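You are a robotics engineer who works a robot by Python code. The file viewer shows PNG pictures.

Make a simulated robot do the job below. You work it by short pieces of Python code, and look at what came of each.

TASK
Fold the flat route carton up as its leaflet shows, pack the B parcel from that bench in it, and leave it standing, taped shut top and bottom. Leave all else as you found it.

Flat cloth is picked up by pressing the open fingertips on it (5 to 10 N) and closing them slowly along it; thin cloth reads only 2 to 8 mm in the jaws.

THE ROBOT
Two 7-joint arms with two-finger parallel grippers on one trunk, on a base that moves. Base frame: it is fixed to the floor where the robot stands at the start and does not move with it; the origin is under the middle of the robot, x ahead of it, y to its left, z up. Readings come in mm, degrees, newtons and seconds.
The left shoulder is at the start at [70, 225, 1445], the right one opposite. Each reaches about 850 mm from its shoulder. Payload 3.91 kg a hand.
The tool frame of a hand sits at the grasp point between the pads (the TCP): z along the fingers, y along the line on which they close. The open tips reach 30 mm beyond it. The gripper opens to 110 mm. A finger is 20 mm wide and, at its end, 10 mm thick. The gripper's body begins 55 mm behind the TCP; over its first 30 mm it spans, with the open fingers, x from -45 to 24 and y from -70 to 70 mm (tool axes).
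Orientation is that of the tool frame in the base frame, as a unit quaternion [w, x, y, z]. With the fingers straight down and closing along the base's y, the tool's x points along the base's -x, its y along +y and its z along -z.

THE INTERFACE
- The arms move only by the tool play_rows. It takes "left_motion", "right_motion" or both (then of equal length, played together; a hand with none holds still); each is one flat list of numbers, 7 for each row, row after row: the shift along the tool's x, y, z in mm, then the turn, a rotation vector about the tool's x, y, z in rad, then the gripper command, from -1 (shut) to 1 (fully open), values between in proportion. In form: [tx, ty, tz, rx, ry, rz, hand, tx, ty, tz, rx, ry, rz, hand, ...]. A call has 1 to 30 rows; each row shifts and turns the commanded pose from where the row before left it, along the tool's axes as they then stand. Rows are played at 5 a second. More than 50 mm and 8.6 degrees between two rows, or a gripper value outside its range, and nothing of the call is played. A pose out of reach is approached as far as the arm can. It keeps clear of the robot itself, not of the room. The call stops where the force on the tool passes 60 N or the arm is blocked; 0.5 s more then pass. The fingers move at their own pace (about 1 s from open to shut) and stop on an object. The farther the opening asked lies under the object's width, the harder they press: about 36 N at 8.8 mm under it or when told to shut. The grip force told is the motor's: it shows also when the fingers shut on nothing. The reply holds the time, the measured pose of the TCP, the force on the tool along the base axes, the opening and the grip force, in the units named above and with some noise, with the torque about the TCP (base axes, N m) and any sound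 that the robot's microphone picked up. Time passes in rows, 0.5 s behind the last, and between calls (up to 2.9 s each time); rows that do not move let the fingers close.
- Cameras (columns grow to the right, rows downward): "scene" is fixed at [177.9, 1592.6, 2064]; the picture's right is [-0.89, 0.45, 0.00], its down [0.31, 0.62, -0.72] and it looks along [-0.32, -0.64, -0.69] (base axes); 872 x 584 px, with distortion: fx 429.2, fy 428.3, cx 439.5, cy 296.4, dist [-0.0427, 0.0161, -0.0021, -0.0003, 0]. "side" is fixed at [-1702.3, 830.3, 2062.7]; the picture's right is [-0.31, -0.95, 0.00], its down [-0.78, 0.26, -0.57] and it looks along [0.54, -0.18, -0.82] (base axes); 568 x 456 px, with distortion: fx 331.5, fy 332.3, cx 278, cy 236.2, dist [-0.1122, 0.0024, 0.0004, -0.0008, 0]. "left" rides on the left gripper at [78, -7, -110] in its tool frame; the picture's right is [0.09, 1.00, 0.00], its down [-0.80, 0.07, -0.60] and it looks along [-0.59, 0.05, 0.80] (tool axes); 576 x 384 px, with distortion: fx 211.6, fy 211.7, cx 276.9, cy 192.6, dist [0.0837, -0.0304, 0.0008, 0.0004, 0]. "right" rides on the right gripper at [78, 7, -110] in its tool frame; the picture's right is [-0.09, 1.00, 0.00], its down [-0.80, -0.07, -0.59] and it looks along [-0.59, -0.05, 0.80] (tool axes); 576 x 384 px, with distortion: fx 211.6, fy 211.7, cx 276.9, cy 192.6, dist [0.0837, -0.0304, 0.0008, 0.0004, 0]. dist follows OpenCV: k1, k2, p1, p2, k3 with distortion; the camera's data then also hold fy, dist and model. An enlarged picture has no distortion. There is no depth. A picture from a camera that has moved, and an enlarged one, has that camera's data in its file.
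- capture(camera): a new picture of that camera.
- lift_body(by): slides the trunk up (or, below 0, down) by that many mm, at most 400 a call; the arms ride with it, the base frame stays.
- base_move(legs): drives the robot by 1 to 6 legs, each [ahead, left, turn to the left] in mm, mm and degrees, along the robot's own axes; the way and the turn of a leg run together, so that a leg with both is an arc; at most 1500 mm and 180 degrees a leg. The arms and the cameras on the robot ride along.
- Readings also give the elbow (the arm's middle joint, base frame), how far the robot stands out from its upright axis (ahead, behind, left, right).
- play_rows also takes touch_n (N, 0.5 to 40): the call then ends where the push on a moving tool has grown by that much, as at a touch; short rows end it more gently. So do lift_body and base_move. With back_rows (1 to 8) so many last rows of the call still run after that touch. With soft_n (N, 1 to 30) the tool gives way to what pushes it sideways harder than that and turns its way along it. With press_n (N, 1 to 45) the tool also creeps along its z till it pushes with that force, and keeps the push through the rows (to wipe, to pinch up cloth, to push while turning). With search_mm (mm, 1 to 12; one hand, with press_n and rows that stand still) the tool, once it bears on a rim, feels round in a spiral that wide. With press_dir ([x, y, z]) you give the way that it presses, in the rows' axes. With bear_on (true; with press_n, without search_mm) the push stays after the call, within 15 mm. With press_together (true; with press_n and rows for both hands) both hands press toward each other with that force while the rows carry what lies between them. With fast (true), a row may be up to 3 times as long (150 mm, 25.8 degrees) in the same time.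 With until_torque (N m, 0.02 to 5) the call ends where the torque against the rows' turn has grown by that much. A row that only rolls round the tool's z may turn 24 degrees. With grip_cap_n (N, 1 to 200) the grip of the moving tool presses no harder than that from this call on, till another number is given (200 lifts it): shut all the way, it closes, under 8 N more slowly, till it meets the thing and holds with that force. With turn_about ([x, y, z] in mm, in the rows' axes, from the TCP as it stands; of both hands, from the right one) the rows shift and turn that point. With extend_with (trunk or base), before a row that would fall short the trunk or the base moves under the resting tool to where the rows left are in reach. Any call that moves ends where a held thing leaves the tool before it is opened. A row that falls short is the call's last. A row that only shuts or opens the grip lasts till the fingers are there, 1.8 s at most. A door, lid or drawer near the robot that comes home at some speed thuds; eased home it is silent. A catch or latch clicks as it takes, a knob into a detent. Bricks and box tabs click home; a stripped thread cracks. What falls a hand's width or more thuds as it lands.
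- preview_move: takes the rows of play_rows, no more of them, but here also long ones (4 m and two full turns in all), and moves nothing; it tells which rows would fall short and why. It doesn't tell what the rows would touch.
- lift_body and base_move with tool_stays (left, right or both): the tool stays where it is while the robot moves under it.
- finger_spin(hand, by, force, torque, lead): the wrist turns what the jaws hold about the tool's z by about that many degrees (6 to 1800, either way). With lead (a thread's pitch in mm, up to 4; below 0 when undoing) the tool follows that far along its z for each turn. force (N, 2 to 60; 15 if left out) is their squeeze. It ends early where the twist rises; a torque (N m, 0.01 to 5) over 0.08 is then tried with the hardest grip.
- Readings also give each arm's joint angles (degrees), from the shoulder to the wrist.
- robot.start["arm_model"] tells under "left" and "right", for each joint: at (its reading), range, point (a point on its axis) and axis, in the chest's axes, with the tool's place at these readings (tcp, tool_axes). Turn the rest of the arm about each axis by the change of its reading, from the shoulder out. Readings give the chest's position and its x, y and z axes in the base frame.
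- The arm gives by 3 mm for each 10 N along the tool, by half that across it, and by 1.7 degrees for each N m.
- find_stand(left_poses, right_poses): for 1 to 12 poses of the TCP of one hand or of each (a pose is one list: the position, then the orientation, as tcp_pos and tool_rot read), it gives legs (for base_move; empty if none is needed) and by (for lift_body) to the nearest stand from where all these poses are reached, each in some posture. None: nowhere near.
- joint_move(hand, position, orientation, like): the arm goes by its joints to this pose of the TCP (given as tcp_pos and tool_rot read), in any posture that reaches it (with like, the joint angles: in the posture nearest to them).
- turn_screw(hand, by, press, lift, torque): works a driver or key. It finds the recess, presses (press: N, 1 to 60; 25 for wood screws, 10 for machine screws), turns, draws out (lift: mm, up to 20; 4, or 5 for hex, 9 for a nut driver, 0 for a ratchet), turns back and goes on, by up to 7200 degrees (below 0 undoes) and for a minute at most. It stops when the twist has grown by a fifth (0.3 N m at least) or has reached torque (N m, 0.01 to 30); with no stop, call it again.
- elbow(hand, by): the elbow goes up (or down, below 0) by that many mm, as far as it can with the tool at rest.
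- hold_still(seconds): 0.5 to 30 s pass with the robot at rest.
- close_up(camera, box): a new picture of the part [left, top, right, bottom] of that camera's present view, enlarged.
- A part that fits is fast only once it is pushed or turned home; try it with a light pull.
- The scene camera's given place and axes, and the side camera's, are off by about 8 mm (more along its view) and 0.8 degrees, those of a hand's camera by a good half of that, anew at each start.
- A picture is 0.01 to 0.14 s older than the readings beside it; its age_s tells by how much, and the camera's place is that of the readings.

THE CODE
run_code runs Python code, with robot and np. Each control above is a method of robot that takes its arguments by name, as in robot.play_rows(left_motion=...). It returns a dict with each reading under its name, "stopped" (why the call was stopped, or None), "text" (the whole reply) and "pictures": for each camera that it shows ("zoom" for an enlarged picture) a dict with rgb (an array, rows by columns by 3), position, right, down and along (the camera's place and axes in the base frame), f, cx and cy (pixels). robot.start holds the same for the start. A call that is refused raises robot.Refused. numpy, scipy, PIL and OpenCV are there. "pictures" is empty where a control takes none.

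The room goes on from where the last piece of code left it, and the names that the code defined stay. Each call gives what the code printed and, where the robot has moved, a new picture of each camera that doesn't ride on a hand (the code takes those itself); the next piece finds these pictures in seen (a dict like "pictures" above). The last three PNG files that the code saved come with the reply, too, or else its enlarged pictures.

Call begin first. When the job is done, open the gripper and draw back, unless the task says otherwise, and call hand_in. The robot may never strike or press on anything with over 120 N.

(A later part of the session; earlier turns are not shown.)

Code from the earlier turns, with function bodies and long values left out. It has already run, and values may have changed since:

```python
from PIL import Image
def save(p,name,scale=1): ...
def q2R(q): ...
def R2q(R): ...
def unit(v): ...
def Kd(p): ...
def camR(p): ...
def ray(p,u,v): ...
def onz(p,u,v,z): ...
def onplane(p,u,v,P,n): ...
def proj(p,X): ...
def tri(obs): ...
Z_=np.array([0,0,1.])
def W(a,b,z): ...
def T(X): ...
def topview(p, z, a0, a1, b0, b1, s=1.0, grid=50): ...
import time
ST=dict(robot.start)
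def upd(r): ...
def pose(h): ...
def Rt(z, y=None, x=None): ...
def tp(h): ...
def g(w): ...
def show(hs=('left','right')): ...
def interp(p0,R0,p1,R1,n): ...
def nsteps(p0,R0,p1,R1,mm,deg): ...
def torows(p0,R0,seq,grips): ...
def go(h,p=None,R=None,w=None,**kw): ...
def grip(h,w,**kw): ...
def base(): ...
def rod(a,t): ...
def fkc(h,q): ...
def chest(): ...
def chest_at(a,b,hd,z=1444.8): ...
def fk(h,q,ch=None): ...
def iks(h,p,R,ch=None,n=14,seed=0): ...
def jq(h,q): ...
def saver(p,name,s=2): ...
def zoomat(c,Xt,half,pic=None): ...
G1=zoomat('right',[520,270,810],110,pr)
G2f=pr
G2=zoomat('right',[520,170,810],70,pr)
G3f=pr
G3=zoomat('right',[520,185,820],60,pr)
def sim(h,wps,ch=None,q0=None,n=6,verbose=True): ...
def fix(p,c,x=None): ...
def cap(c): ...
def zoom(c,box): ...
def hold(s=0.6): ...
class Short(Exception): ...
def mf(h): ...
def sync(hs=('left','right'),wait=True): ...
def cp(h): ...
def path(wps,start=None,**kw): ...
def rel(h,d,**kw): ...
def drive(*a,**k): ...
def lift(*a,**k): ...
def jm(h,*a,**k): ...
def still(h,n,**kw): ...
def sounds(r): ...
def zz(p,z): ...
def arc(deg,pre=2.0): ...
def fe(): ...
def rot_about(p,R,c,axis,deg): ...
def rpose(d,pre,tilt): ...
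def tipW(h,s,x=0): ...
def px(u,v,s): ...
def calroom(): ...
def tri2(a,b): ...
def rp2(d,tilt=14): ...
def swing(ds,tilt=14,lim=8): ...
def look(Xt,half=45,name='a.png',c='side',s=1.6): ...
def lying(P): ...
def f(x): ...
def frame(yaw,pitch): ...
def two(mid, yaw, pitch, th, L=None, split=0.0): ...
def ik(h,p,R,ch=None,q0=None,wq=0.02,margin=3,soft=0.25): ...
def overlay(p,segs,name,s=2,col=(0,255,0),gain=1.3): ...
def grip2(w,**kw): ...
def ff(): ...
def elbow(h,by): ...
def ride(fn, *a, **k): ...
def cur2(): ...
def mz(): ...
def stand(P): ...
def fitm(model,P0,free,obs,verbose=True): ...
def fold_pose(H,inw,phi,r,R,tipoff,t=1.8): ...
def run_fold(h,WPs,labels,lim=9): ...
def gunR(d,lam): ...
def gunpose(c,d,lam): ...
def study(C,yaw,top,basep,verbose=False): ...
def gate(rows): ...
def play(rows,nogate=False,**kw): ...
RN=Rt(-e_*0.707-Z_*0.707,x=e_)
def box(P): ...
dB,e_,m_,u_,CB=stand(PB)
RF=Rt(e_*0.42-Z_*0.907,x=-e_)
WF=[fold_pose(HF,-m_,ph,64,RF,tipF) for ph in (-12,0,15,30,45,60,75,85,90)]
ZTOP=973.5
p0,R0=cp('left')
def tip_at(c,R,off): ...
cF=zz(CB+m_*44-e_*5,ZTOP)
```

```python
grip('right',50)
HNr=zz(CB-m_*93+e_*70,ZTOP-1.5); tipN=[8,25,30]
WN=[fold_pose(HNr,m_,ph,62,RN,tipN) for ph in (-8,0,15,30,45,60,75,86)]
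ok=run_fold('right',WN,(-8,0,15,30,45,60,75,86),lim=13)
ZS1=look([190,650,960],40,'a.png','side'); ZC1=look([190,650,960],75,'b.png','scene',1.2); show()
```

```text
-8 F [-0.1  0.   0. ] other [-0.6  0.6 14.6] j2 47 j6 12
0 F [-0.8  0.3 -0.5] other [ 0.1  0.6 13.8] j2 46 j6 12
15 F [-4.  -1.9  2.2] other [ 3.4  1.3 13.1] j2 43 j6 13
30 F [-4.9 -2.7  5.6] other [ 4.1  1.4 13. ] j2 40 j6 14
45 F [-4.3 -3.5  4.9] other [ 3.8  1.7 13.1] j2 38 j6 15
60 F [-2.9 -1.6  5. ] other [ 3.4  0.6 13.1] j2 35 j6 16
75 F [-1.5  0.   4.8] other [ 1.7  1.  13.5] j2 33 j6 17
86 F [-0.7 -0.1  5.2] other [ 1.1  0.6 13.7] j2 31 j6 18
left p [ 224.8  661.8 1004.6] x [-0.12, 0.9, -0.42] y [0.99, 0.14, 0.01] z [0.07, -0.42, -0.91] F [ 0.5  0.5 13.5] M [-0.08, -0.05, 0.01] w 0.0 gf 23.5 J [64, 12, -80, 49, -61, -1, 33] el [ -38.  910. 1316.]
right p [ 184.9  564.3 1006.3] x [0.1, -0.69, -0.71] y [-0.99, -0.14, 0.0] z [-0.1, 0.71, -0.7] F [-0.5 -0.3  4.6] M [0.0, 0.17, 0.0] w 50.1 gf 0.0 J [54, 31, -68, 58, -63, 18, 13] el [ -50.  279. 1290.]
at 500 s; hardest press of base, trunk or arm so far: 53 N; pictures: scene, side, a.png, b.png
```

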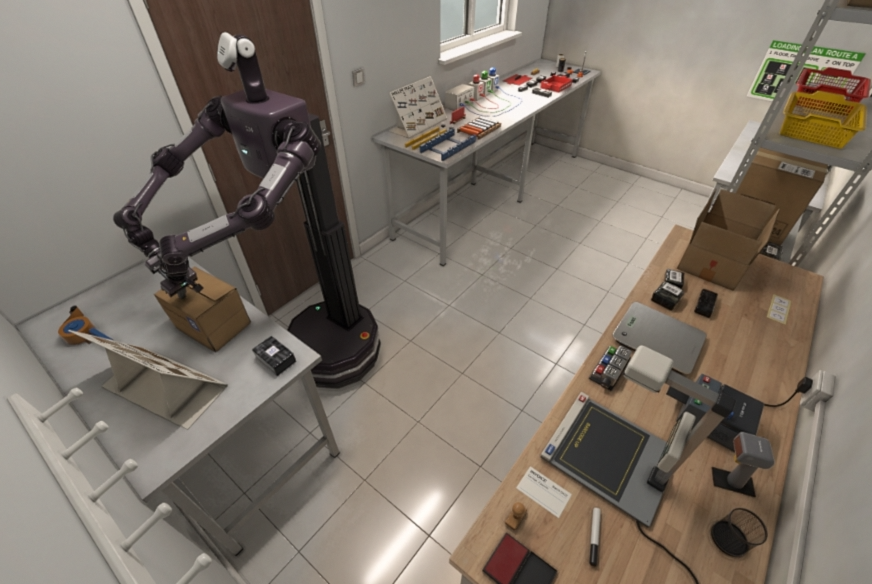

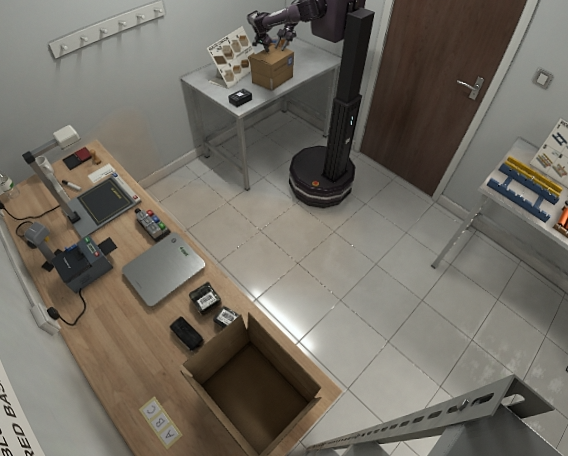

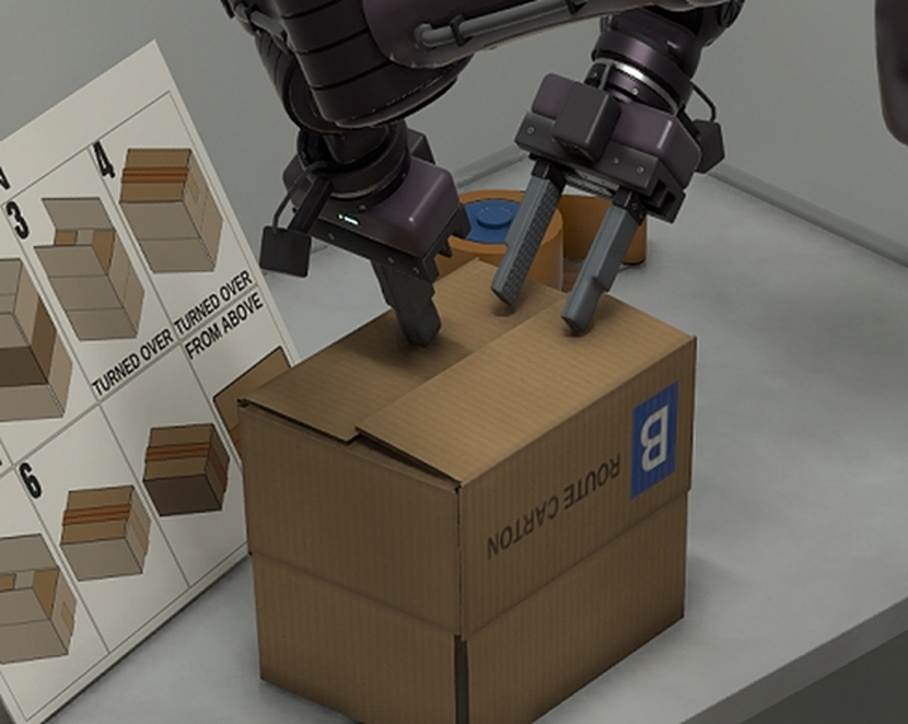

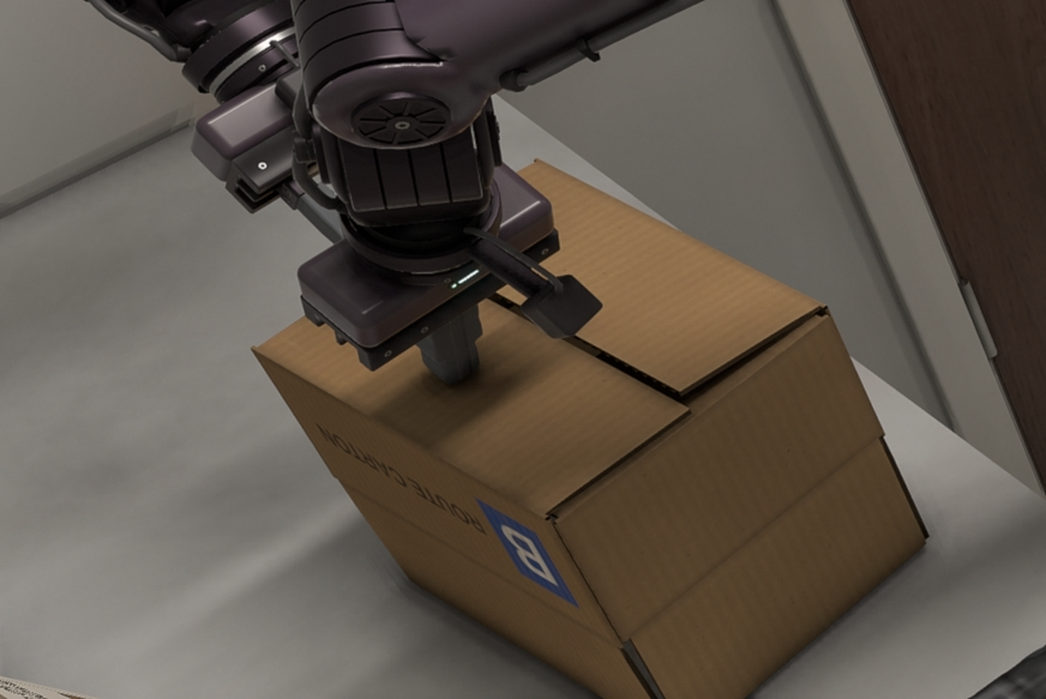

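```python
for k in range(6):
    rel('right',[0,0,-2.5],mm=1.5); hold(.5); p,R=tp('right'); print(k,'tip z %.1f'%(p+R@[10,25,30])[2],mf('right'),mf('left'))
    if mf('right')[2]>10: break
t0=time.time()
for i in range(3): hold(30); print(mf('right'),mf('left'),time.time()-t0)
ZS1=look([190,650,960],40,'a.png','side')
for k in (4,3,4,6,8,20):
    path([{h:(cp(h)[0]+Z_*k,cp(h)[1]) for h in('left','right')}],mm=4); hold(.5); p,R=tp('right'); pl_,Rl=tp('left'); print('tipR %.1f tipL %.1f'%((p+R@[10,25,30])[2],(pl_+Rl@[10,0,30])[2]),mf('right'),mf('left'))
ZS1=look([190,650,960],40,'b.png','side'); ZC1=look([190,650,960],75,'c.png','scene',1.2)
```

```text
0 tip z 976.5 [-0.3 -0.3  4.7] [ 0.4  0.  13.8]
1 tip z 974.7 [ 0.2 -0.7  4.3] [ 0.1  0.9 14.4]
2 tip z 973.6 [-0.2 -0.9  4.3] [ 0.5  1.1 13.7]
3 tip z 973.5 [ 0.2  0.3 10.1] [ 0.5  0.3 13.4]
[-0.1  0.1  9.9] [ 0.3  0.3 13.4] 30.969086408615112
[-0.1  0.1  9.9] [ 0.3  0.4 13.4] 65.50984263420105
[-0.1  0.  10. ] [ 0.2  0.3 13.4] 93.77996897697449
tipR 972.9 tipL 972.6 [ 0.3 -0.1  3. ] [ 0.2 -0.3  6.6]
tipR 975.9 tipL 973.9 [ 0.8 -0.3  2.1] [ 0.1 -1.3  2.7]
tipR 979.1 tipL 977.6 [ 0.4 -0.6  3.3] [0.  0.3 0.3]
tipR 984.0 tipL 984.7 [-0.3 -0.3  2.2] [-0.1  0.1 -0. ]
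tipR 992.3 tipL 991.9 [-0.1  0.   1.1] [-0.3 -0.1 -0.3]
tipR 1010.6 tipL 1012.3 [-0.1  0.1  0.2] [-0.   0.3  0.5]
at 603 s; hardest press of base, trunk or arm so far: 53 N; pictures: scene, side, a.png, b.png, c.png
```

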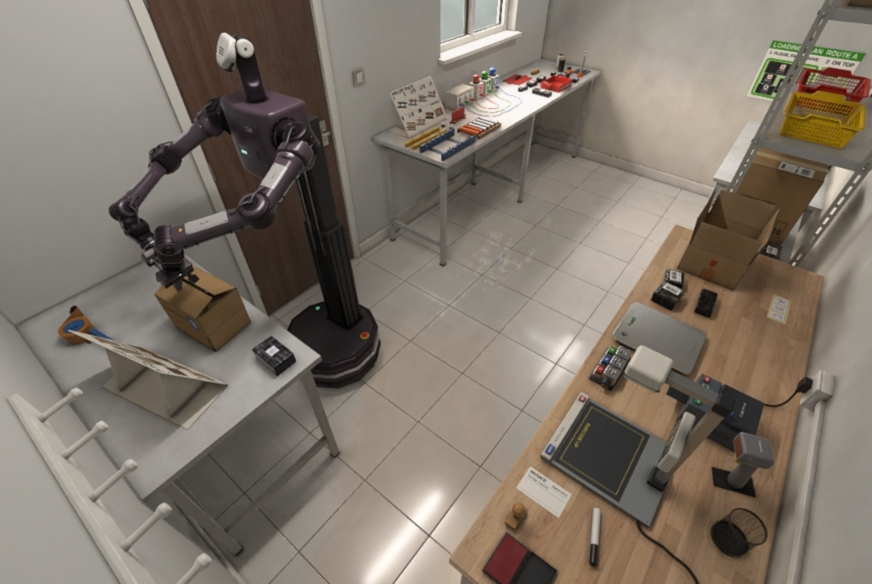

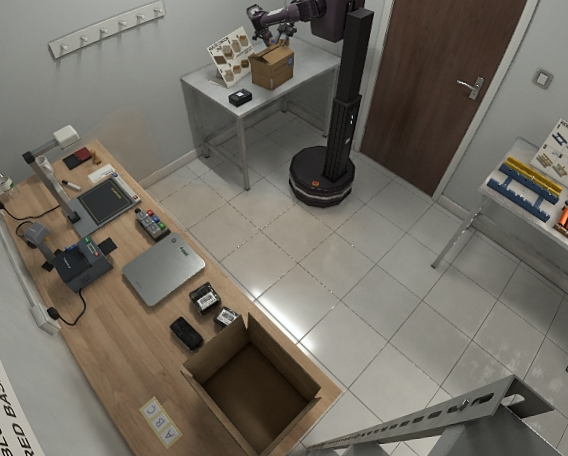

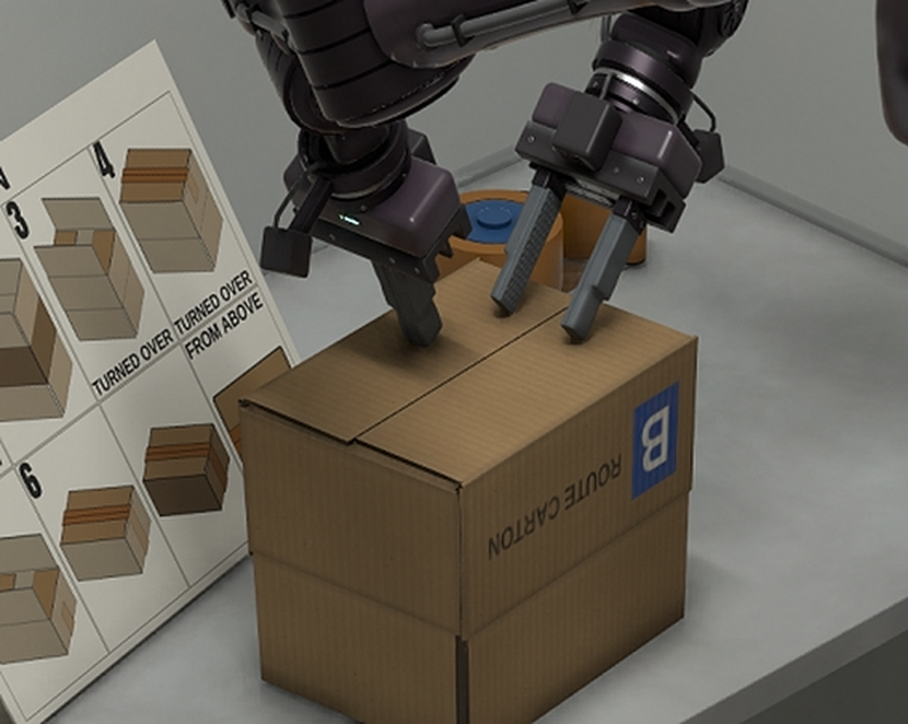

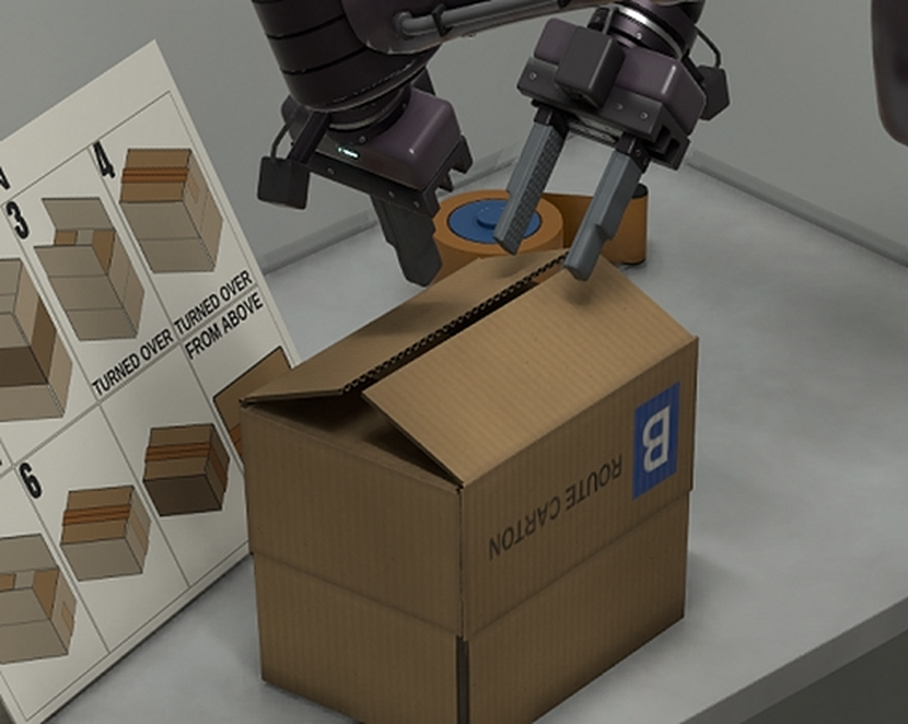

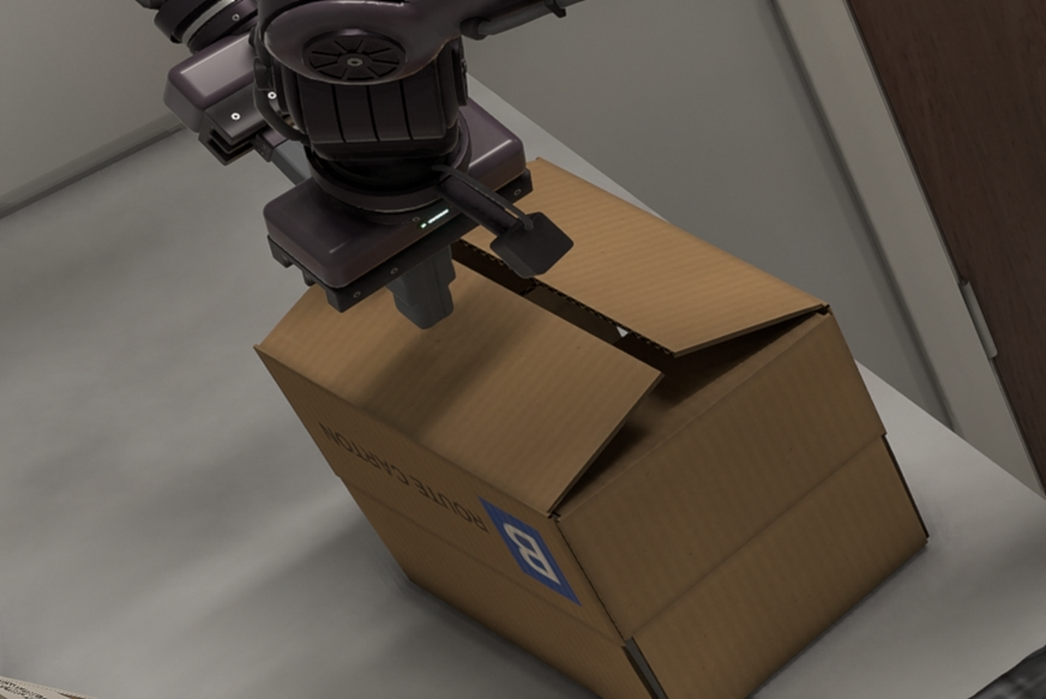

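```python
def rp(p,u,v,s=2):
    H,Wd=p['rgb'].shape[:2]; uu,vv=px(u,v,s); return (p,Wd-1-uu,H-1-vv)
g1,g2,g3,g2f,g3f=[fix(p,'right') for p in (G1,G2,G3,G2f,G3f)]
for nm,ob in dict(roller=[rp(g1,905,322),rp(g2,597,335),rp(g3,710,355)],blade=[rp(g1,836,275),rp(g2,466,220),rp(g3,536,199)],knob=[rp(g1,508,247),rp(g2f,517,398),rp(g3f,461,349)],
    platecorner=[rp(g1,308,513),rp(g2f,428,520),rp(g3f,358,490)],hfront=[rp(g1,322,366),rp(g3f,345,421)],hend=[rp(g2f,194,512),rp(g3f,63,484)],hendlow=[rp(g2f,218,557),rp(g3f,104,533)]).items():
    X,e=tri(ob); print(nm,T(X),np.round(e,1))
a=topview(g3,834,470,570,140,260,6,grid=10); b=topview(g2f,834,440,640,140,480,3,grid=25)
Image.fromarray(a).save('a.png'); Image.fromarray(b).save('b.png')
Image.fromarray(topview(g2f,822,440,640,140,480,3,grid=25)).save('c.png')
```

```text
roller [510.4 169.3 833.8] [0.2 0.6 0.5]
blade [537.1 183.2 828.2] [1.  0.8 0.3]
knob [551.1 282.6 835.9] [0.6 0.8 0.4]
platecorner [496.9 347.6 781.7] [0.4 1.  0.6]
hfront [511.6 335.8 832. ] [0.3 0.3]
hend [496.2 460.  823. ] [0.9 0.9]
hendlow [481.2 457.9 795.3] [0.3 0.3]
at 603 s; hardest press of base, trunk or arm so far: 53 N; pictures: a.png, b.png, c.png
```

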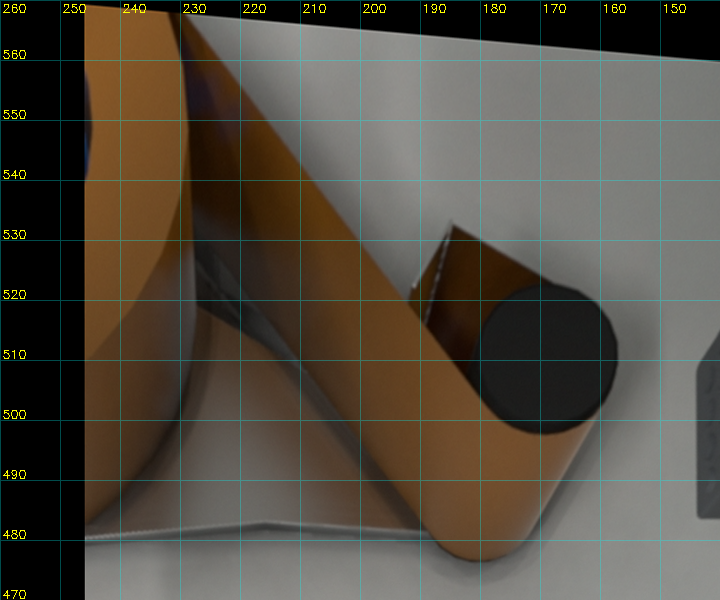

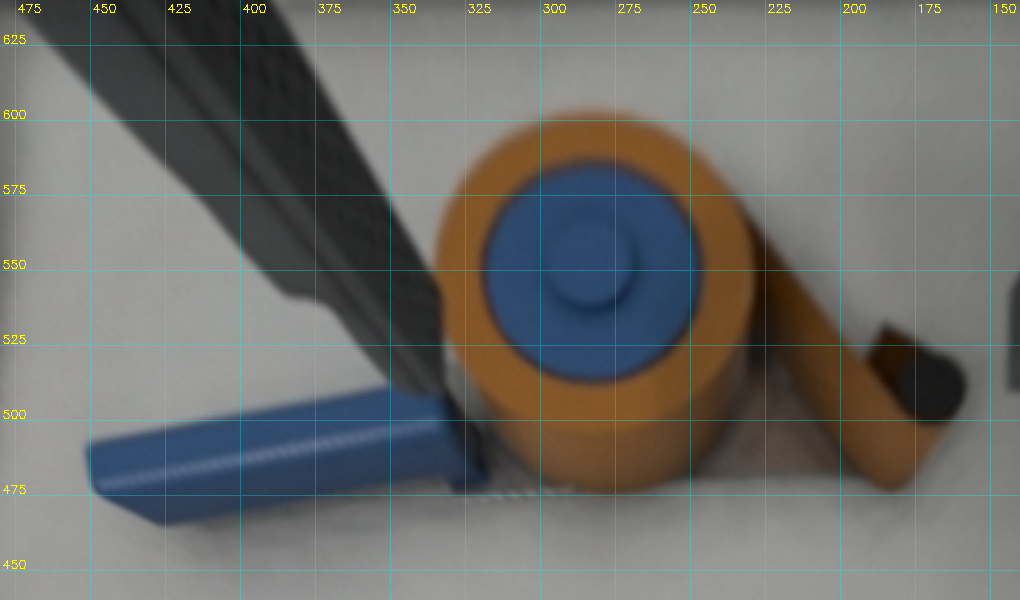

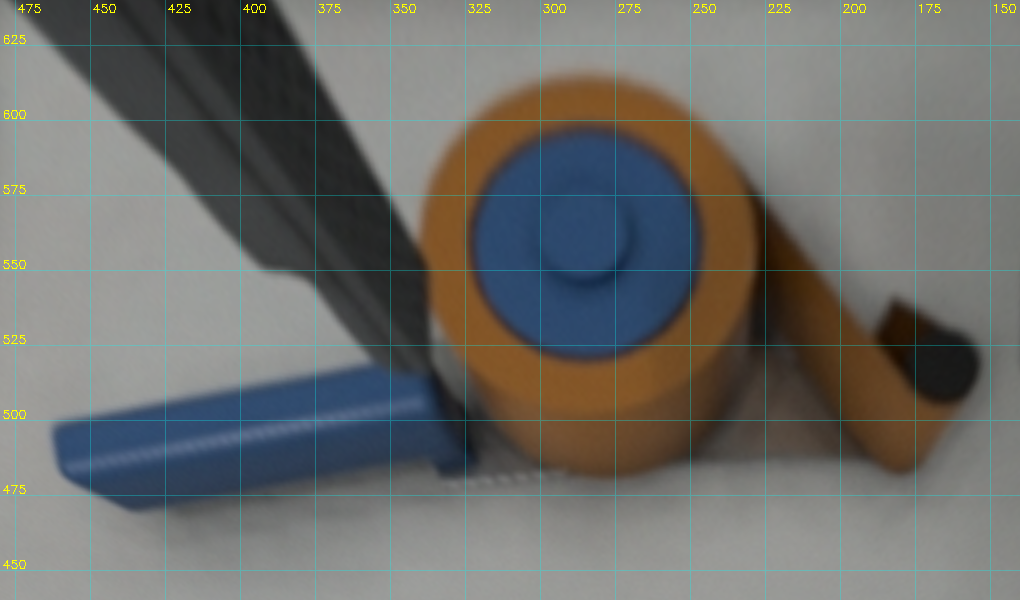

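```python
GU=unit([0.166,-0.986,0]); GV=np.array([-GU[1],GU[0],0]); GG=np.array([505.7,371,808.5])
GUN0=dict(roller=np.array([510,169.5,808.5]),u=GU.copy(),v=GV.copy())
def toolgun(al):
    # tool axes written in the gun frame (u,v,w)
    a=np.radians(al); return Rt([np.sin(a),0,-np.cos(a)],x=[np.cos(a),0,np.sin(a)])
AL=30; TG=toolgun(AL); RCg=np.array([199.4,-29.2,0])
def gunframe(d,lam):
    l=np.radians(lam); u=-Z_*np.cos(l)-d*np.sin(l); v=-d*np.cos(l)+Z_*np.sin(l); return np.array([u,v,np.cross(u,v)]).T
def gunpose(c,d,lam):
    Gm=gunframe(d,lam); return np.array(c,float)-Gm@RCg, Gm@TG
def study(C,yaw,top,basep,verbose=False,zc=1444.8):
    e=np.array([np.sin(np.radians(yaw)),-np.cos(np.radians(yaw)),0]); m=np.cross(Z_,e); C=np.array([C[0],C[1],top])
    ch=chest_at(*basep,zc)
    WR=[gunpose(C+e*s+Z_*z,-e,l) for s,z,l in ((165,-55,-25),(140,0,-20),(100,12,0),(-100,12,15),(-140,0,55),(-140,-68,55),(-160,-68,20))]
    R1=Rt(e*0.5-Z_*0.866,x=-e); R2=Rt(e*0.35-m*0.4-Z_*0.85,x=m*0.8-e*0.6)
    WL=[(C+e*30-R1[:,2]*30,R1),(C-e*100-R1[:,2]*30,R1),(C-e*40+m*68-R2[:,2]*30,R2)]
    cost=0
    for h,WW,q in (('right',WR,[30,25,-30,70,0,-20,0]),('left',WL,[50,20,-60,70,-60,-20,30])):
        q=np.array(q,float)
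        for p,R in WW:
            q,er=ik(h,p,R,ch,q,wq=0.01)
            pts=fk(h,q,ch)[2]
            cost+=er+max(0,-q[1])+max(0,abs(q[4])-72)+max(0,abs(q[5])-97)+max(0,25-q[3])+max(0,q[3]-130)+max(0,170-pts[3][1])*0.1
            if verbose: print(h,p.round(),q.round().astype(int).tolist(),'%.1f'%er,'el',pts[3].round(),'wr',pts[5].round())
    return cost
res=[]
for hd in (-40,-30,-20,-10):
    for dist in (480,540,600):
      for lat in (0,60,120):
        h=np.array([np.cos(np.radians(hd)),np.sin(np.radians(hd))]); l=np.array([-h[1],h[0]])
        bp=CB[:2]-h*dist+l*lat
        res.append((round(float(study(CB,8,ZTOP,(bp[0],bp[1],hd))),1),hd,dist,lat,bp.round().tolist()))
res.sort()
for r_ in res[:16]: print(r_)
study(CB,8,ZTOP,(*res[0][4],res[0][1]),True);
```

```text
(5.8, -40, 480, 0, [-187.0, 958.0])
(6.1, -40, 480, 60, [-149.0, 1004.0])
(8.0, -30, 480, 120, [-175.0, 993.0])
(15.5, -30, 480, 60, [-205.0, 941.0])
(27.6, -20, 480, 120, [-230.0, 926.0])
(32.3, -20, 540, 120, [-286.0, 947.0])
(32.5, -30, 540, 60, [-257.0, 971.0])
(36.4, -30, 540, 120, [-227.0, 1023.0])
(38.8, -20, 540, 60, [-306.0, 891.0])
(40.1, -30, 480, 0, [-235.0, 890.0])
(58.7, -30, 600, 0, [-339.0, 950.0])
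(60.9, -30, 600, 60, [-309.0, 1001.0])
(62.2, -30, 540, 0, [-287.0, 920.0])
(62.4, -20, 480, 60, [-250.0, 870.0])
(67.2, -40, 540, 60, [-195.0, 1043.0])
(70.5, -40, 540, 0, [-233.0, 997.0])
right [ 219.  376. 1087.] [53, 24, -29, 30, -66, 12, 33] 0.0 el [-171.  506. 1291.] wr [  62.  314. 1173.]
right [ 213.  416. 1151.] [39, 30, -20, 66, -64, -1, 48] 0.0 el [-231.  515. 1251.] wr [  55.  361. 1240.]
right [ 198.  522. 1185.] [22, 33, -21, 103, -51, -21, 49] 0.0 el [-293.  546. 1216.] wr [  36.  499. 1280.]
right [ 163.  772. 1186.] [20, 30, -72, 129, 20, -56, 7] 0.0 el [-288.  574. 1195.] wr [  -3.  773. 1277.]
right [ 141.  933. 1112.] [-8, -3, -91, 96, 71, -13, -70] 0.1 el [-285.  792. 1149.] wr [ -33.  987. 1166.]
right [ 141.  933. 1044.] [-7, -3, -90, 83, 68, -9, -57] 0.1 el [-281.  788. 1149.] wr [ -33.  987. 1098.]
right [ 153.  848. 1103.] [-6, 13, -72, 115, 40, -35, -32] 0.0 el [-329.  717. 1150.] wr [ -15.  858. 1192.]
left [183. 635. 999.] [30, 24, -56, 91, -45, -47, 63] 0.0 el [ 197. 1068. 1208.] wr [ 169.  729. 1164.]
left [164. 763. 999.] [18, 46, -56, 114, -38, -44, 64] 0.0 el [ 204. 1193. 1240.] wr [ 151.  857. 1164.]
left [253. 711. 999.] [45, 35, -61, 76, -66, -5, 18] 0.0 el [ 258. 1085. 1271.] wr [ 319.  787. 1160.]
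at 603 s; hardest press of base, trunk or arm so far: 53 N; pictures: none, as the robot has not moved
```

```python
for al in (-25,0):
  TG=toolgun(al); res=[]
  for hd in (-35,-25,-15,-5):
    for dist in (480,540,600):
      for lat in (0,60,120):
        h=np.array([np.cos(np.radians(hd)),np.sin(np.radians(hd))]); l=np.array([-h[1],h[0]])
        bp=CB[:2]-h*dist+l*lat
        if np.linalg.norm(bp-[45,1085])<325: continue
        res.append((round(float(study(CB,8,ZTOP,(bp[0],bp[1],hd))),1),hd,dist,lat,bp.round().tolist()))
  res.sort(); print(al)
  for r_ in res[:7]: print(r_)
  study(CB,8,ZTOP,(*res[0][4],res[0][1]),True)
```

```text
-25
(0.0, -25, 480, 60, [-229.0, 907.0])
(0.0, -25, 540, 60, [-284.0, 932.0])
(0.1, -25, 480, 0, [-255.0, 852.0])
(0.1, -15, 480, 60, [-268.0, 832.0])
(0.1, -15, 480, 120, [-252.0, 890.0])
(2.2, -25, 540, 0, [-309.0, 878.0])
(4.7, -15, 540, 60, [-326.0, 847.0])
right [ 219.  376. 1087.] [12, 19, -2, 55, -20, 51, 38] 0.0 el [-230.  553. 1172.] wr [  44.  386. 1014.]
right [ 213.  416. 1151.] [2, 18, 0, 77, -19, 40, 37] 0.0 el [-271.  575. 1162.] wr [  39.  419. 1075.]
right [ 198.  522. 1185.] [-7, 20, -8, 94, -14, 36, 19] 0.0 el [-315.  587. 1163.] wr [  28.  498. 1105.]
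right [ 163.  772. 1186.] [-19, 13, -34, 107, -4, 29, -17] 0.0 el [-353.  655. 1160.] wr [  -4.  727. 1108.]
right [ 141.  933. 1112.] [-11, 11, -56, 94, 3, 25, -60] 0.0 el [-317.  657. 1151.] wr [ -21.  844. 1066.]
right [ 141.  933. 1044.] [-9, 7, -56, 79, 2, 35, -60] 0.0 el [-298.  669. 1147.] wr [-21. 844. 998.]
right [ 153.  848. 1103.] [-17, 6, -41, 89, -4, 41, -30] 0.0 el [-333.  685. 1154.] wr [ -14.  797. 1027.]
left [183. 635. 999.] [36, 15, -60, 81, -49, -40, 54] 0.0 el [ 123. 1061. 1215.] wr [ 169.  729. 1164.]
left [164. 763. 999.] [26, 38, -57, 105, -48, -37, 57] 0.0 el [ 109. 1189. 1228.] wr [ 151.  857. 1164.]
left [253. 711. 999.] [56, 18, -68, 54, -72, 0, 4] 0.0 el [ 184. 1045. 1287.] wr [ 319.  787. 1160.]
0
(0.0, -35, 540, 0, [-262.0, 959.0])
(0.0, -25, 480, 60, [-229.0, 907.0])
(0.0, -25, 540, 60, [-284.0, 932.0])
(0.1, -15, 480, 120, [-252.0, 890.0])
(10.1, -25, 480, 0, [-255.0, 852.0])
(11.4, -25, 540, 0, [-309.0, 878.0])
(12.4, -15, 480, 60, [-268.0, 832.0])
right [ 219.  376. 1087.] [44, 22, -34, 29, -32, 42, 43] 0.0 el [-219.  533. 1254.] wr [  31.  350. 1087.]
right [ 213.  416. 1151.] [30, 28, -25, 63, -28, 24, 48] 0.0 el [-287.  538. 1222.] wr [  25.  390. 1151.]
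right [ 198.  522. 1185.] [17, 32, -28, 91, -17, 10, 34] 0.0 el [-342.  559. 1202.] wr [  10.  495. 1185.]
right [ 163.  772. 1186.] [1, 21, -49, 113, 8, -9, -2] 0.0 el [-371.  650. 1159.] wr [ -25.  745. 1186.]
right [ 141.  933. 1112.] [-2, 7, -73, 95, 30, 2, -53] 0.0 el [-344.  720. 1145.] wr [ -48.  907. 1112.]
right [ 141.  933. 1044.] [-2, 4, -72, 81, 30, 12, -48] 0.0 el [-337.  733. 1145.] wr [ -48.  907. 1044.]
right [ 153.  848. 1103.] [-4, 13, -58, 99, 16, 3, -15] 0.0 el [-369.  698. 1149.] wr [ -36.  822. 1103.]
left [183. 635. 999.] [38, 19, -55, 76, -48, -38, 56] 0.0 el [ 127. 1061. 1226.] wr [ 169.  729. 1164.]
left [164. 763. 999.] [25, 41, -52, 102, -47, -36, 60] 0.0 el [ 124. 1190. 1236.] wr [ 151.  857. 1164.]
left [253. 711. 999.] [57, 22, -66, 47, -70, 3, 4] 0.0 el [ 180. 1039. 1298.] wr [ 319.  787. 1160.]
at 603 s; hardest press of base, trunk or arm so far: 53 N; pictures: none, as the robot has not moved
```

```python
AL=-25; TG=toolgun(AL)
path([{'left':(cp('left')[0]+[-20,60,50],None),'right':(cp('right')[0]+[0,-70,40],None)}],mm=20)
path([{'left':([110,940,1100],Rt([0.35,-0.3,-0.9],x=[-0.6,0.8,0])),'right':([130,400,1080],Rt([0.4,0.4,-0.8],x=[-0.5,-0.8,0]))}],mm=25,deg=5); show()
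GM0=np.array([GU,GV,Z_]).T; RPK=GM0@TG; PPK=GG+GU*3+Z_*7
ch=chest_at(-170,600,0,1290)
QR=sim('right',[(PPK-RPK[:,2]*100,RPK),(PPK,RPK),(PPK+[0,0,100],RPK)],ch=ch,q0=[40,10,0,50,-30,-70,-60])
print(iks('right',PPK,RPK,ch))
```

```text
left p [ 110.6  938.2 1099. ] x [-0.5, 0.75, -0.44] y [0.79, 0.6, 0.11] z [0.35, -0.3, -0.89] F [-0.2  0.1  0.6] M [0.01, 0.04, -0.04] w 0.0 gf 23.7 J [49, 73, -63, 107, -54, -6, 56] el [-241. 1137. 1386.]
right p [ 129.9  401.2 1079.4] x [-0.36, -0.75, -0.56] y [-0.84, 0.53, -0.16] z [0.41, 0.41, -0.82] F [-0.8 -0.4  0.3] M [-0.01, -0.0, 0.01] w 49.8 gf 0.1 J [28, 75, -51, 114, -39, -11, 54] el [-202.  121. 1368.]
right [513.2 326.4 906.1] q [68, 9, 28, 7, 0, -84, -116] err 9.9 el [ 180.  318. 1195.] wr [ 516.  250. 1082.]
right [506.2 368.  815.5] q [60, 5, 29, 7, 0, -74, -117] err 28.1 el [ 168.  339. 1158.] wr [ 489.  294. 1000.]
right [506.2 368.  915.5] q [62, 3, 27, 20, 0, -90, -113] err 22.0 el [ 173.  353. 1165.] wr [ 520.  289. 1088.]
[]
at 607 s; hardest press of base, trunk or arm so far: 53 N; pictures: scene, side
```

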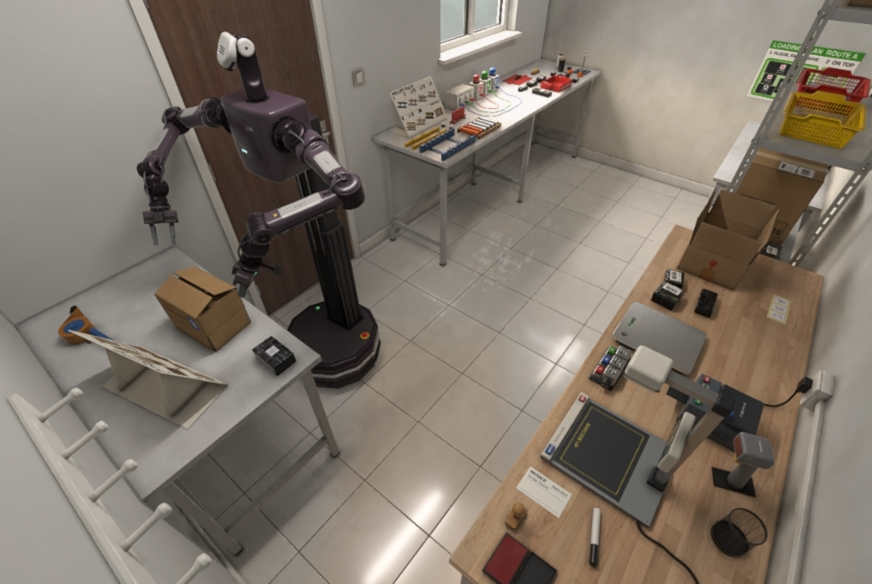

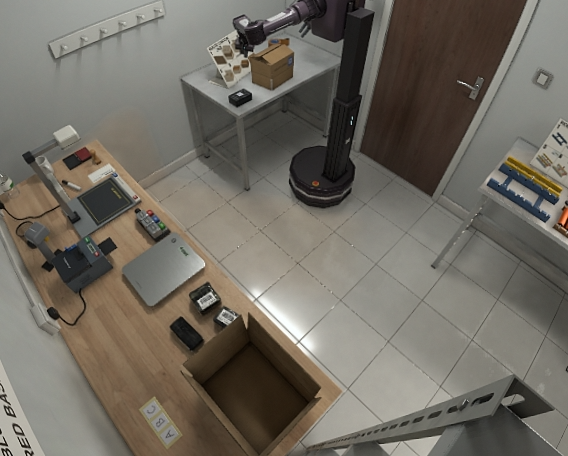

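```python
ch=chest_at(-135,590,15,1320)
QR=sim('right',[(PPK-RPK[:,2]*90,RPK),(PPK,RPK),(PPK+[0,0,100],RPK),(PPK+[-100,-40,200],RPK)],ch=ch,q0=[40,10,0,50,-30,-70,-60])
print(np.array(iks('right',PPK,RPK,ch)).round())
for q in ([-25,15,0,130,0,-70,0],[-20,20,10,135,0,-60,0]):
    for c_ in (chest(),ch):
        p,R,pts=fk('left',q,c_); print(p,np.round(R[:,2],2),pts[3],pts[5])
for q in ([0,8,0,105,0,-70,0],[0,8,10,110,0,-70,-40]):
    for c_ in (chest(),ch):
        p,R,pts=fk('right',q,c_); print(p,np.round(R[:,2],2),pts[3],pts[5])
```

```text
right [512.5 330.5 897.1] q [44, 15, 54, 38, -58, -99, -72] err 0.0 el [ 215.  353. 1123.] wr [ 526.  251. 1069.]
right [506.2 368.  815.5] q [40, 17, 40, 28, -44, -80, -81] err 0.0 el [ 205.  346. 1114.] wr [519. 289. 988.]
right [506.2 368.  915.5] q [44, 6, 58, 50, -60, -107, -70] err 0.0 el [ 210.  399. 1114.] wr [ 520.  289. 1088.]
right [ 406.2  328.  1015.5] q [23, -8, 44, 97, 0, -112, -122] err 80.1 el [ 109.  451. 1050.] wr [ 409.  273. 1142.]
[[  65.   30. -113.   21.  -50.   47.   10.]
 [  70.   36. -127.   35.  -32.   49.   30.]
 [  75.   36. -144.   40.  -10.   51.   50.]
 [  64.   29. -112.   18.  -52.   48.    8.]
 [  44.   22.   31.   18.  -52.  -72.  -72.]
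 [  40.   18.   39.   26.  -45.  -79.  -79.]
 [  44.   22.   31.   18.  -52.  -72.  -72.]
 [  50.   26.   19.    6.  -55.  -62.  -68.]
 [  64.   27. -111.   14.  -54.   49.    6.]
 [  37.   10.   45.   39.  -21.  -87. -103.]
 [  67.   33. -116.   26.  -45.   47.   16.]
 [  63.   26. -112.   12.  -54.   49.    5.]
 [  47.   25.   24.   11.  -54.  -66.  -69.]]
[  48.3  921.7 1088. ] [ 0.6  0.2 -0.8] [-412.9  922.2 1173.9] [ -60.   889.9 1240.8]
[207.8 963.4 964.6] [ 0.5  0.3 -0.8] [-245.   874.5 1048.9] [ 107.1  911.1 1117.1]
[  99.5  993.3 1215.7] [ 0.8  0.3 -0.5] [-388.   952.2 1174.4] [ -54.6  936.2 1311. ]
[ 243.8 1043.4 1092.6] [ 0.7  0.5 -0.5] [-226.4  908.7 1049.5] [ 103.2  957.5 1187.2]
[ 210.8  381.9 1066.6] [ 0.6 -0.1 -0.8] [-250.8  362.4 1148.1] [ 100.7  396.3 1220.8]
[471.9 465.3 943.8] [ 0.6  0.  -0.8] [  22.5  356.7 1023.5] [ 360.5  458.  1097.6]
[ 214.1  303.8 1118.6] [ 0.7 -0.2 -0.7] [-250.9  359.  1148.6] [  91.4  337.  1259.9]
[490.  389.3 995.8] [ 0.7 -0.1 -0.7] [  23.1  353.4 1024. ] [ 362.7  398.  1136.6]
at 607 s; hardest press of base, trunk or arm so far: 53 N; pictures: none, as the robot has not moved
```

```python
QLrest=[-28,22,0,135,0,-65,0]
print(fk('left',QLrest)[0],fk('left',QLrest,ch)[0])
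jq('left',QLrest)
drive(-300,640,15); 
go('right',[240,390,1100],Rt([0.1,0.45,-0.9],x=[0.1,-1,0]),mm=25,deg=5); show()
a0,b0,h0=base(); 
p,R=tp('right'); print('after drive',p+[-135-a0,590-b0,-125])
```

```text
[  50.8  922.2 1123.2] [210.  964.4 999.9]
base [-301.6  635.2   14.7]
left p [  47.9 1008.6 1123.9] x [-0.78, 0.16, -0.61] y [-0.06, 0.94, 0.33] z [0.63, 0.29, -0.72] F [-0.1 -0.2  0.2] M [-0.04, -0.01, 0.01] w 0.0 gf 23.3 J [-29, 21, 1, 136, -1, -65, 0] el [-429.  953. 1191.]
right p [ 244.2  389.6 1100.2] x [0.16, -0.89, -0.43] y [-0.98, -0.1, -0.16] z [0.1, 0.45, -0.89] F [0.2 0.5 0. ] M [-0.01, 0.04, 0.01] w 49.8 gf 0.1 J [37, 79, -49, 96, -62, 12, 19] el [ -48.  169. 1394.]
after drive [410.8 344.4 975.2]
at 616 s; hardest press of base, trunk or arm so far: 53 N; pictures: scene, side
```

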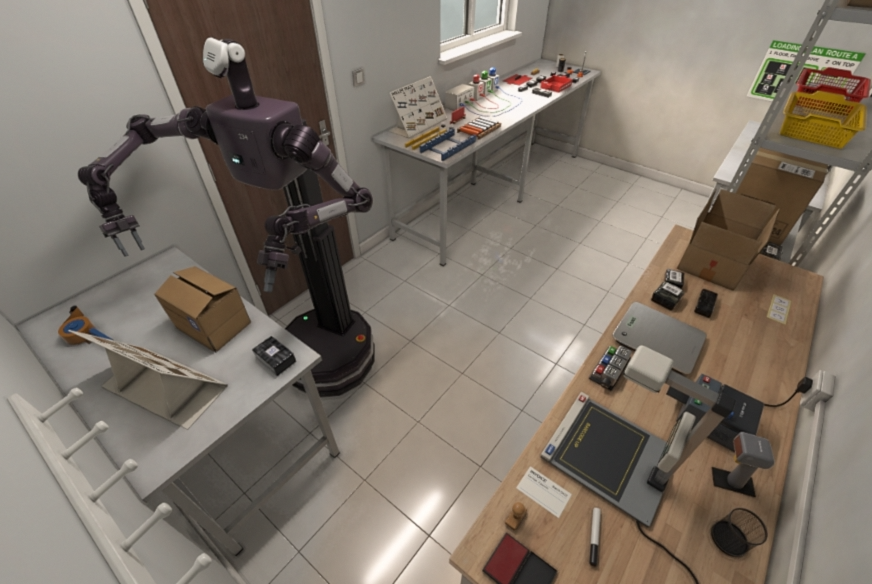

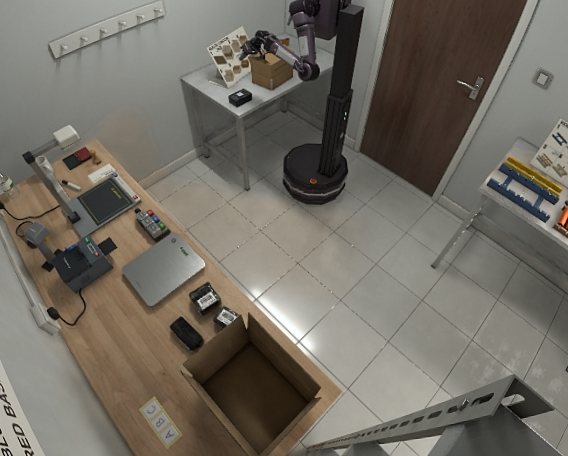

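```python
drive(-135,605,15); 
lift(-115); show()
sim('right',[(PPK-RPK[:,2]*90,RPK),(PPK,RPK)])
go('right',PPK-RPK[:,2]*90,RPK,w=46,mm=20,deg=5); sync('right'); show('right')
pr=cap('right'); GP1=pr
Image.fromarray(topview(pr,823,440,620,240,500,4,grid=10)).save('a.png')
ZC1=look([500,330,830],50,'b.png','scene',1.2)
```

```text
base [-131.8  606.1   14.8]
chest z 1330.0
left p [ 216.2  980.2 1009.1] x [-0.78, 0.15, -0.61] y [-0.07, 0.94, 0.33] z [0.63, 0.3, -0.72] F [ 0.1 -0.4 -0.4] M [-0.01, 0.03, 0.0] w 0.0 gf 23.4 J [-29, 21, 1, 136, -1, -65, 0] el [-255.  917. 1074.]
right p [414.2 362.6 986.7] x [0.16, -0.89, -0.43] y [-0.98, -0.1, -0.16] z [0.1, 0.45, -0.89] F [-1.1  0.6 -1. ] M [-0.01, -0.0, -0.01] w 49.8 gf 0.0 J [37, 79, -49, 96, -62, 12, 19] el [ 123.  141. 1278.]
right [512.5 330.5 897.1] q [72, 39, -103, 24, -68, 41, -5] err 0.2 el [ 263.  298. 1248.] wr [ 526.  251. 1069.]
right [506.2 368.  815.5] q [63, 28, -116, 14, -48, 52, 10] err 0.0 el [ 258.  349. 1197.] wr [520. 289. 988.]
right p [514.1 332.2 896. ] x [0.15, -0.89, -0.42] y [-0.99, -0.17, 0.0] z [-0.07, 0.42, -0.91] F [0.6 0.5 0.3] M [-0.02, -0.04, -0.01] w 45.8 gf 0.1 J [70, 36, -94, 17, -76, 35, -14] el [ 267.  312. 1239.]
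at 624 s; hardest press of base, trunk or arm so far: 53 N; pictures: scene, side, a.png, b.png
```

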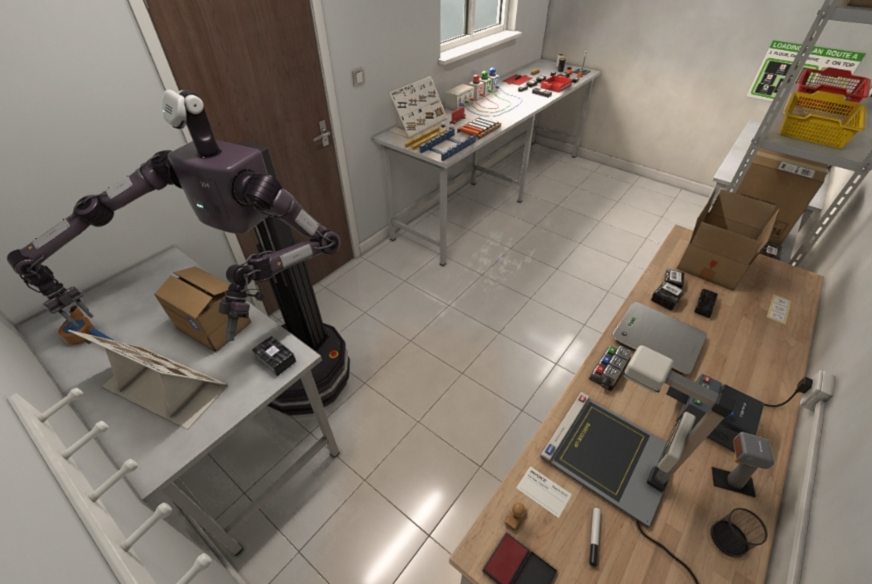

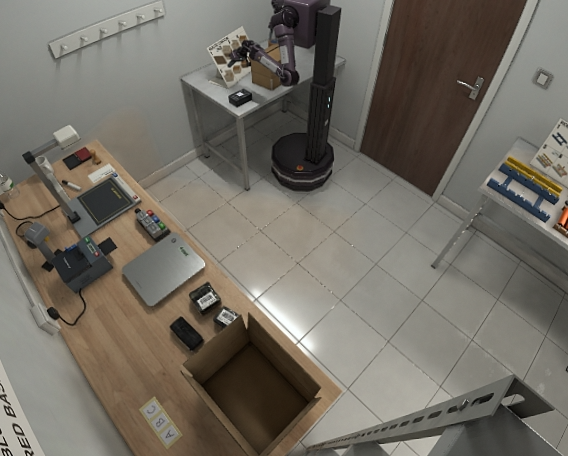

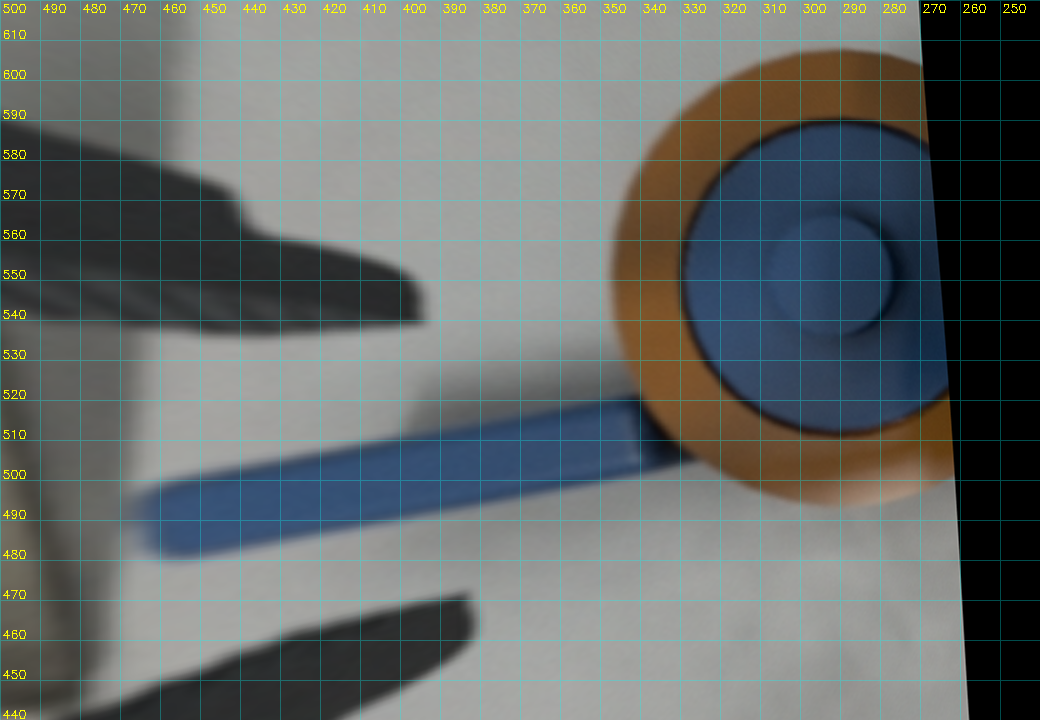

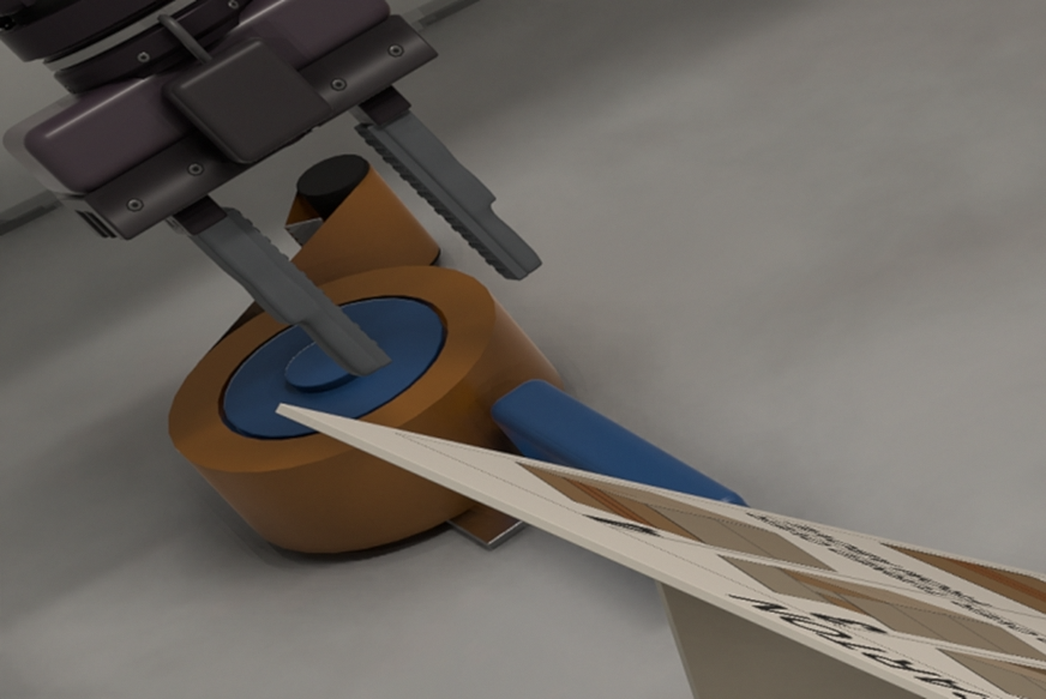

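```python
lift(-25)
go('right',PPK-RPK[:,2]*55,RPK,mm=10); sync('right')
r=go('right',PPK,RPK,mm=6,touch_n=4); hold(.5); show('right')
if not r['stopped']:
    grip('right',0,grip_cap_n=200); hold(.6); show('right'); print(mf('right'))
    PICK=tp('right'); PICKBASE=(base(),ST['chest position'][2],list(ST['right_joint angles']))
    pr=cap('right'); Image.fromarray(topview(pr,823,440,620,240,500,3,grid=10)).save('a.png')
    ZC1=look([500,330,830],50,'b.png','scene',1.2)
```

```text
chest z 1305.8
right p [506.6 368.4 813.3] x [0.16, -0.89, -0.42] y [-0.99, -0.17, -0.01] z [-0.06, 0.42, -0.91] F [ 0.   0.8 -0.6] M [0.02, 0.0, -0.01] w 45.8 gf 0.1 J [64, 32, -95, 18, -65, 36, -6] el [ 263.  329. 1184.]
right p [506.9 368.3 812.7] x [0.15, -0.89, -0.42] y [-0.99, -0.17, -0.0] z [-0.07, 0.42, -0.91] F [ 0.3 -0.3 -0.2] M [-0.04, 0.16, 0.09] w 21.8 gf 36.0 J [64, 32, -98, 18, -64, 38, -6] el [ 264.  331. 1185.]
[ 0.1 -0.   0. ]
at 632 s; hardest press of base, trunk or arm so far: 53 N; pictures: scene, side, a.png, b.png
```

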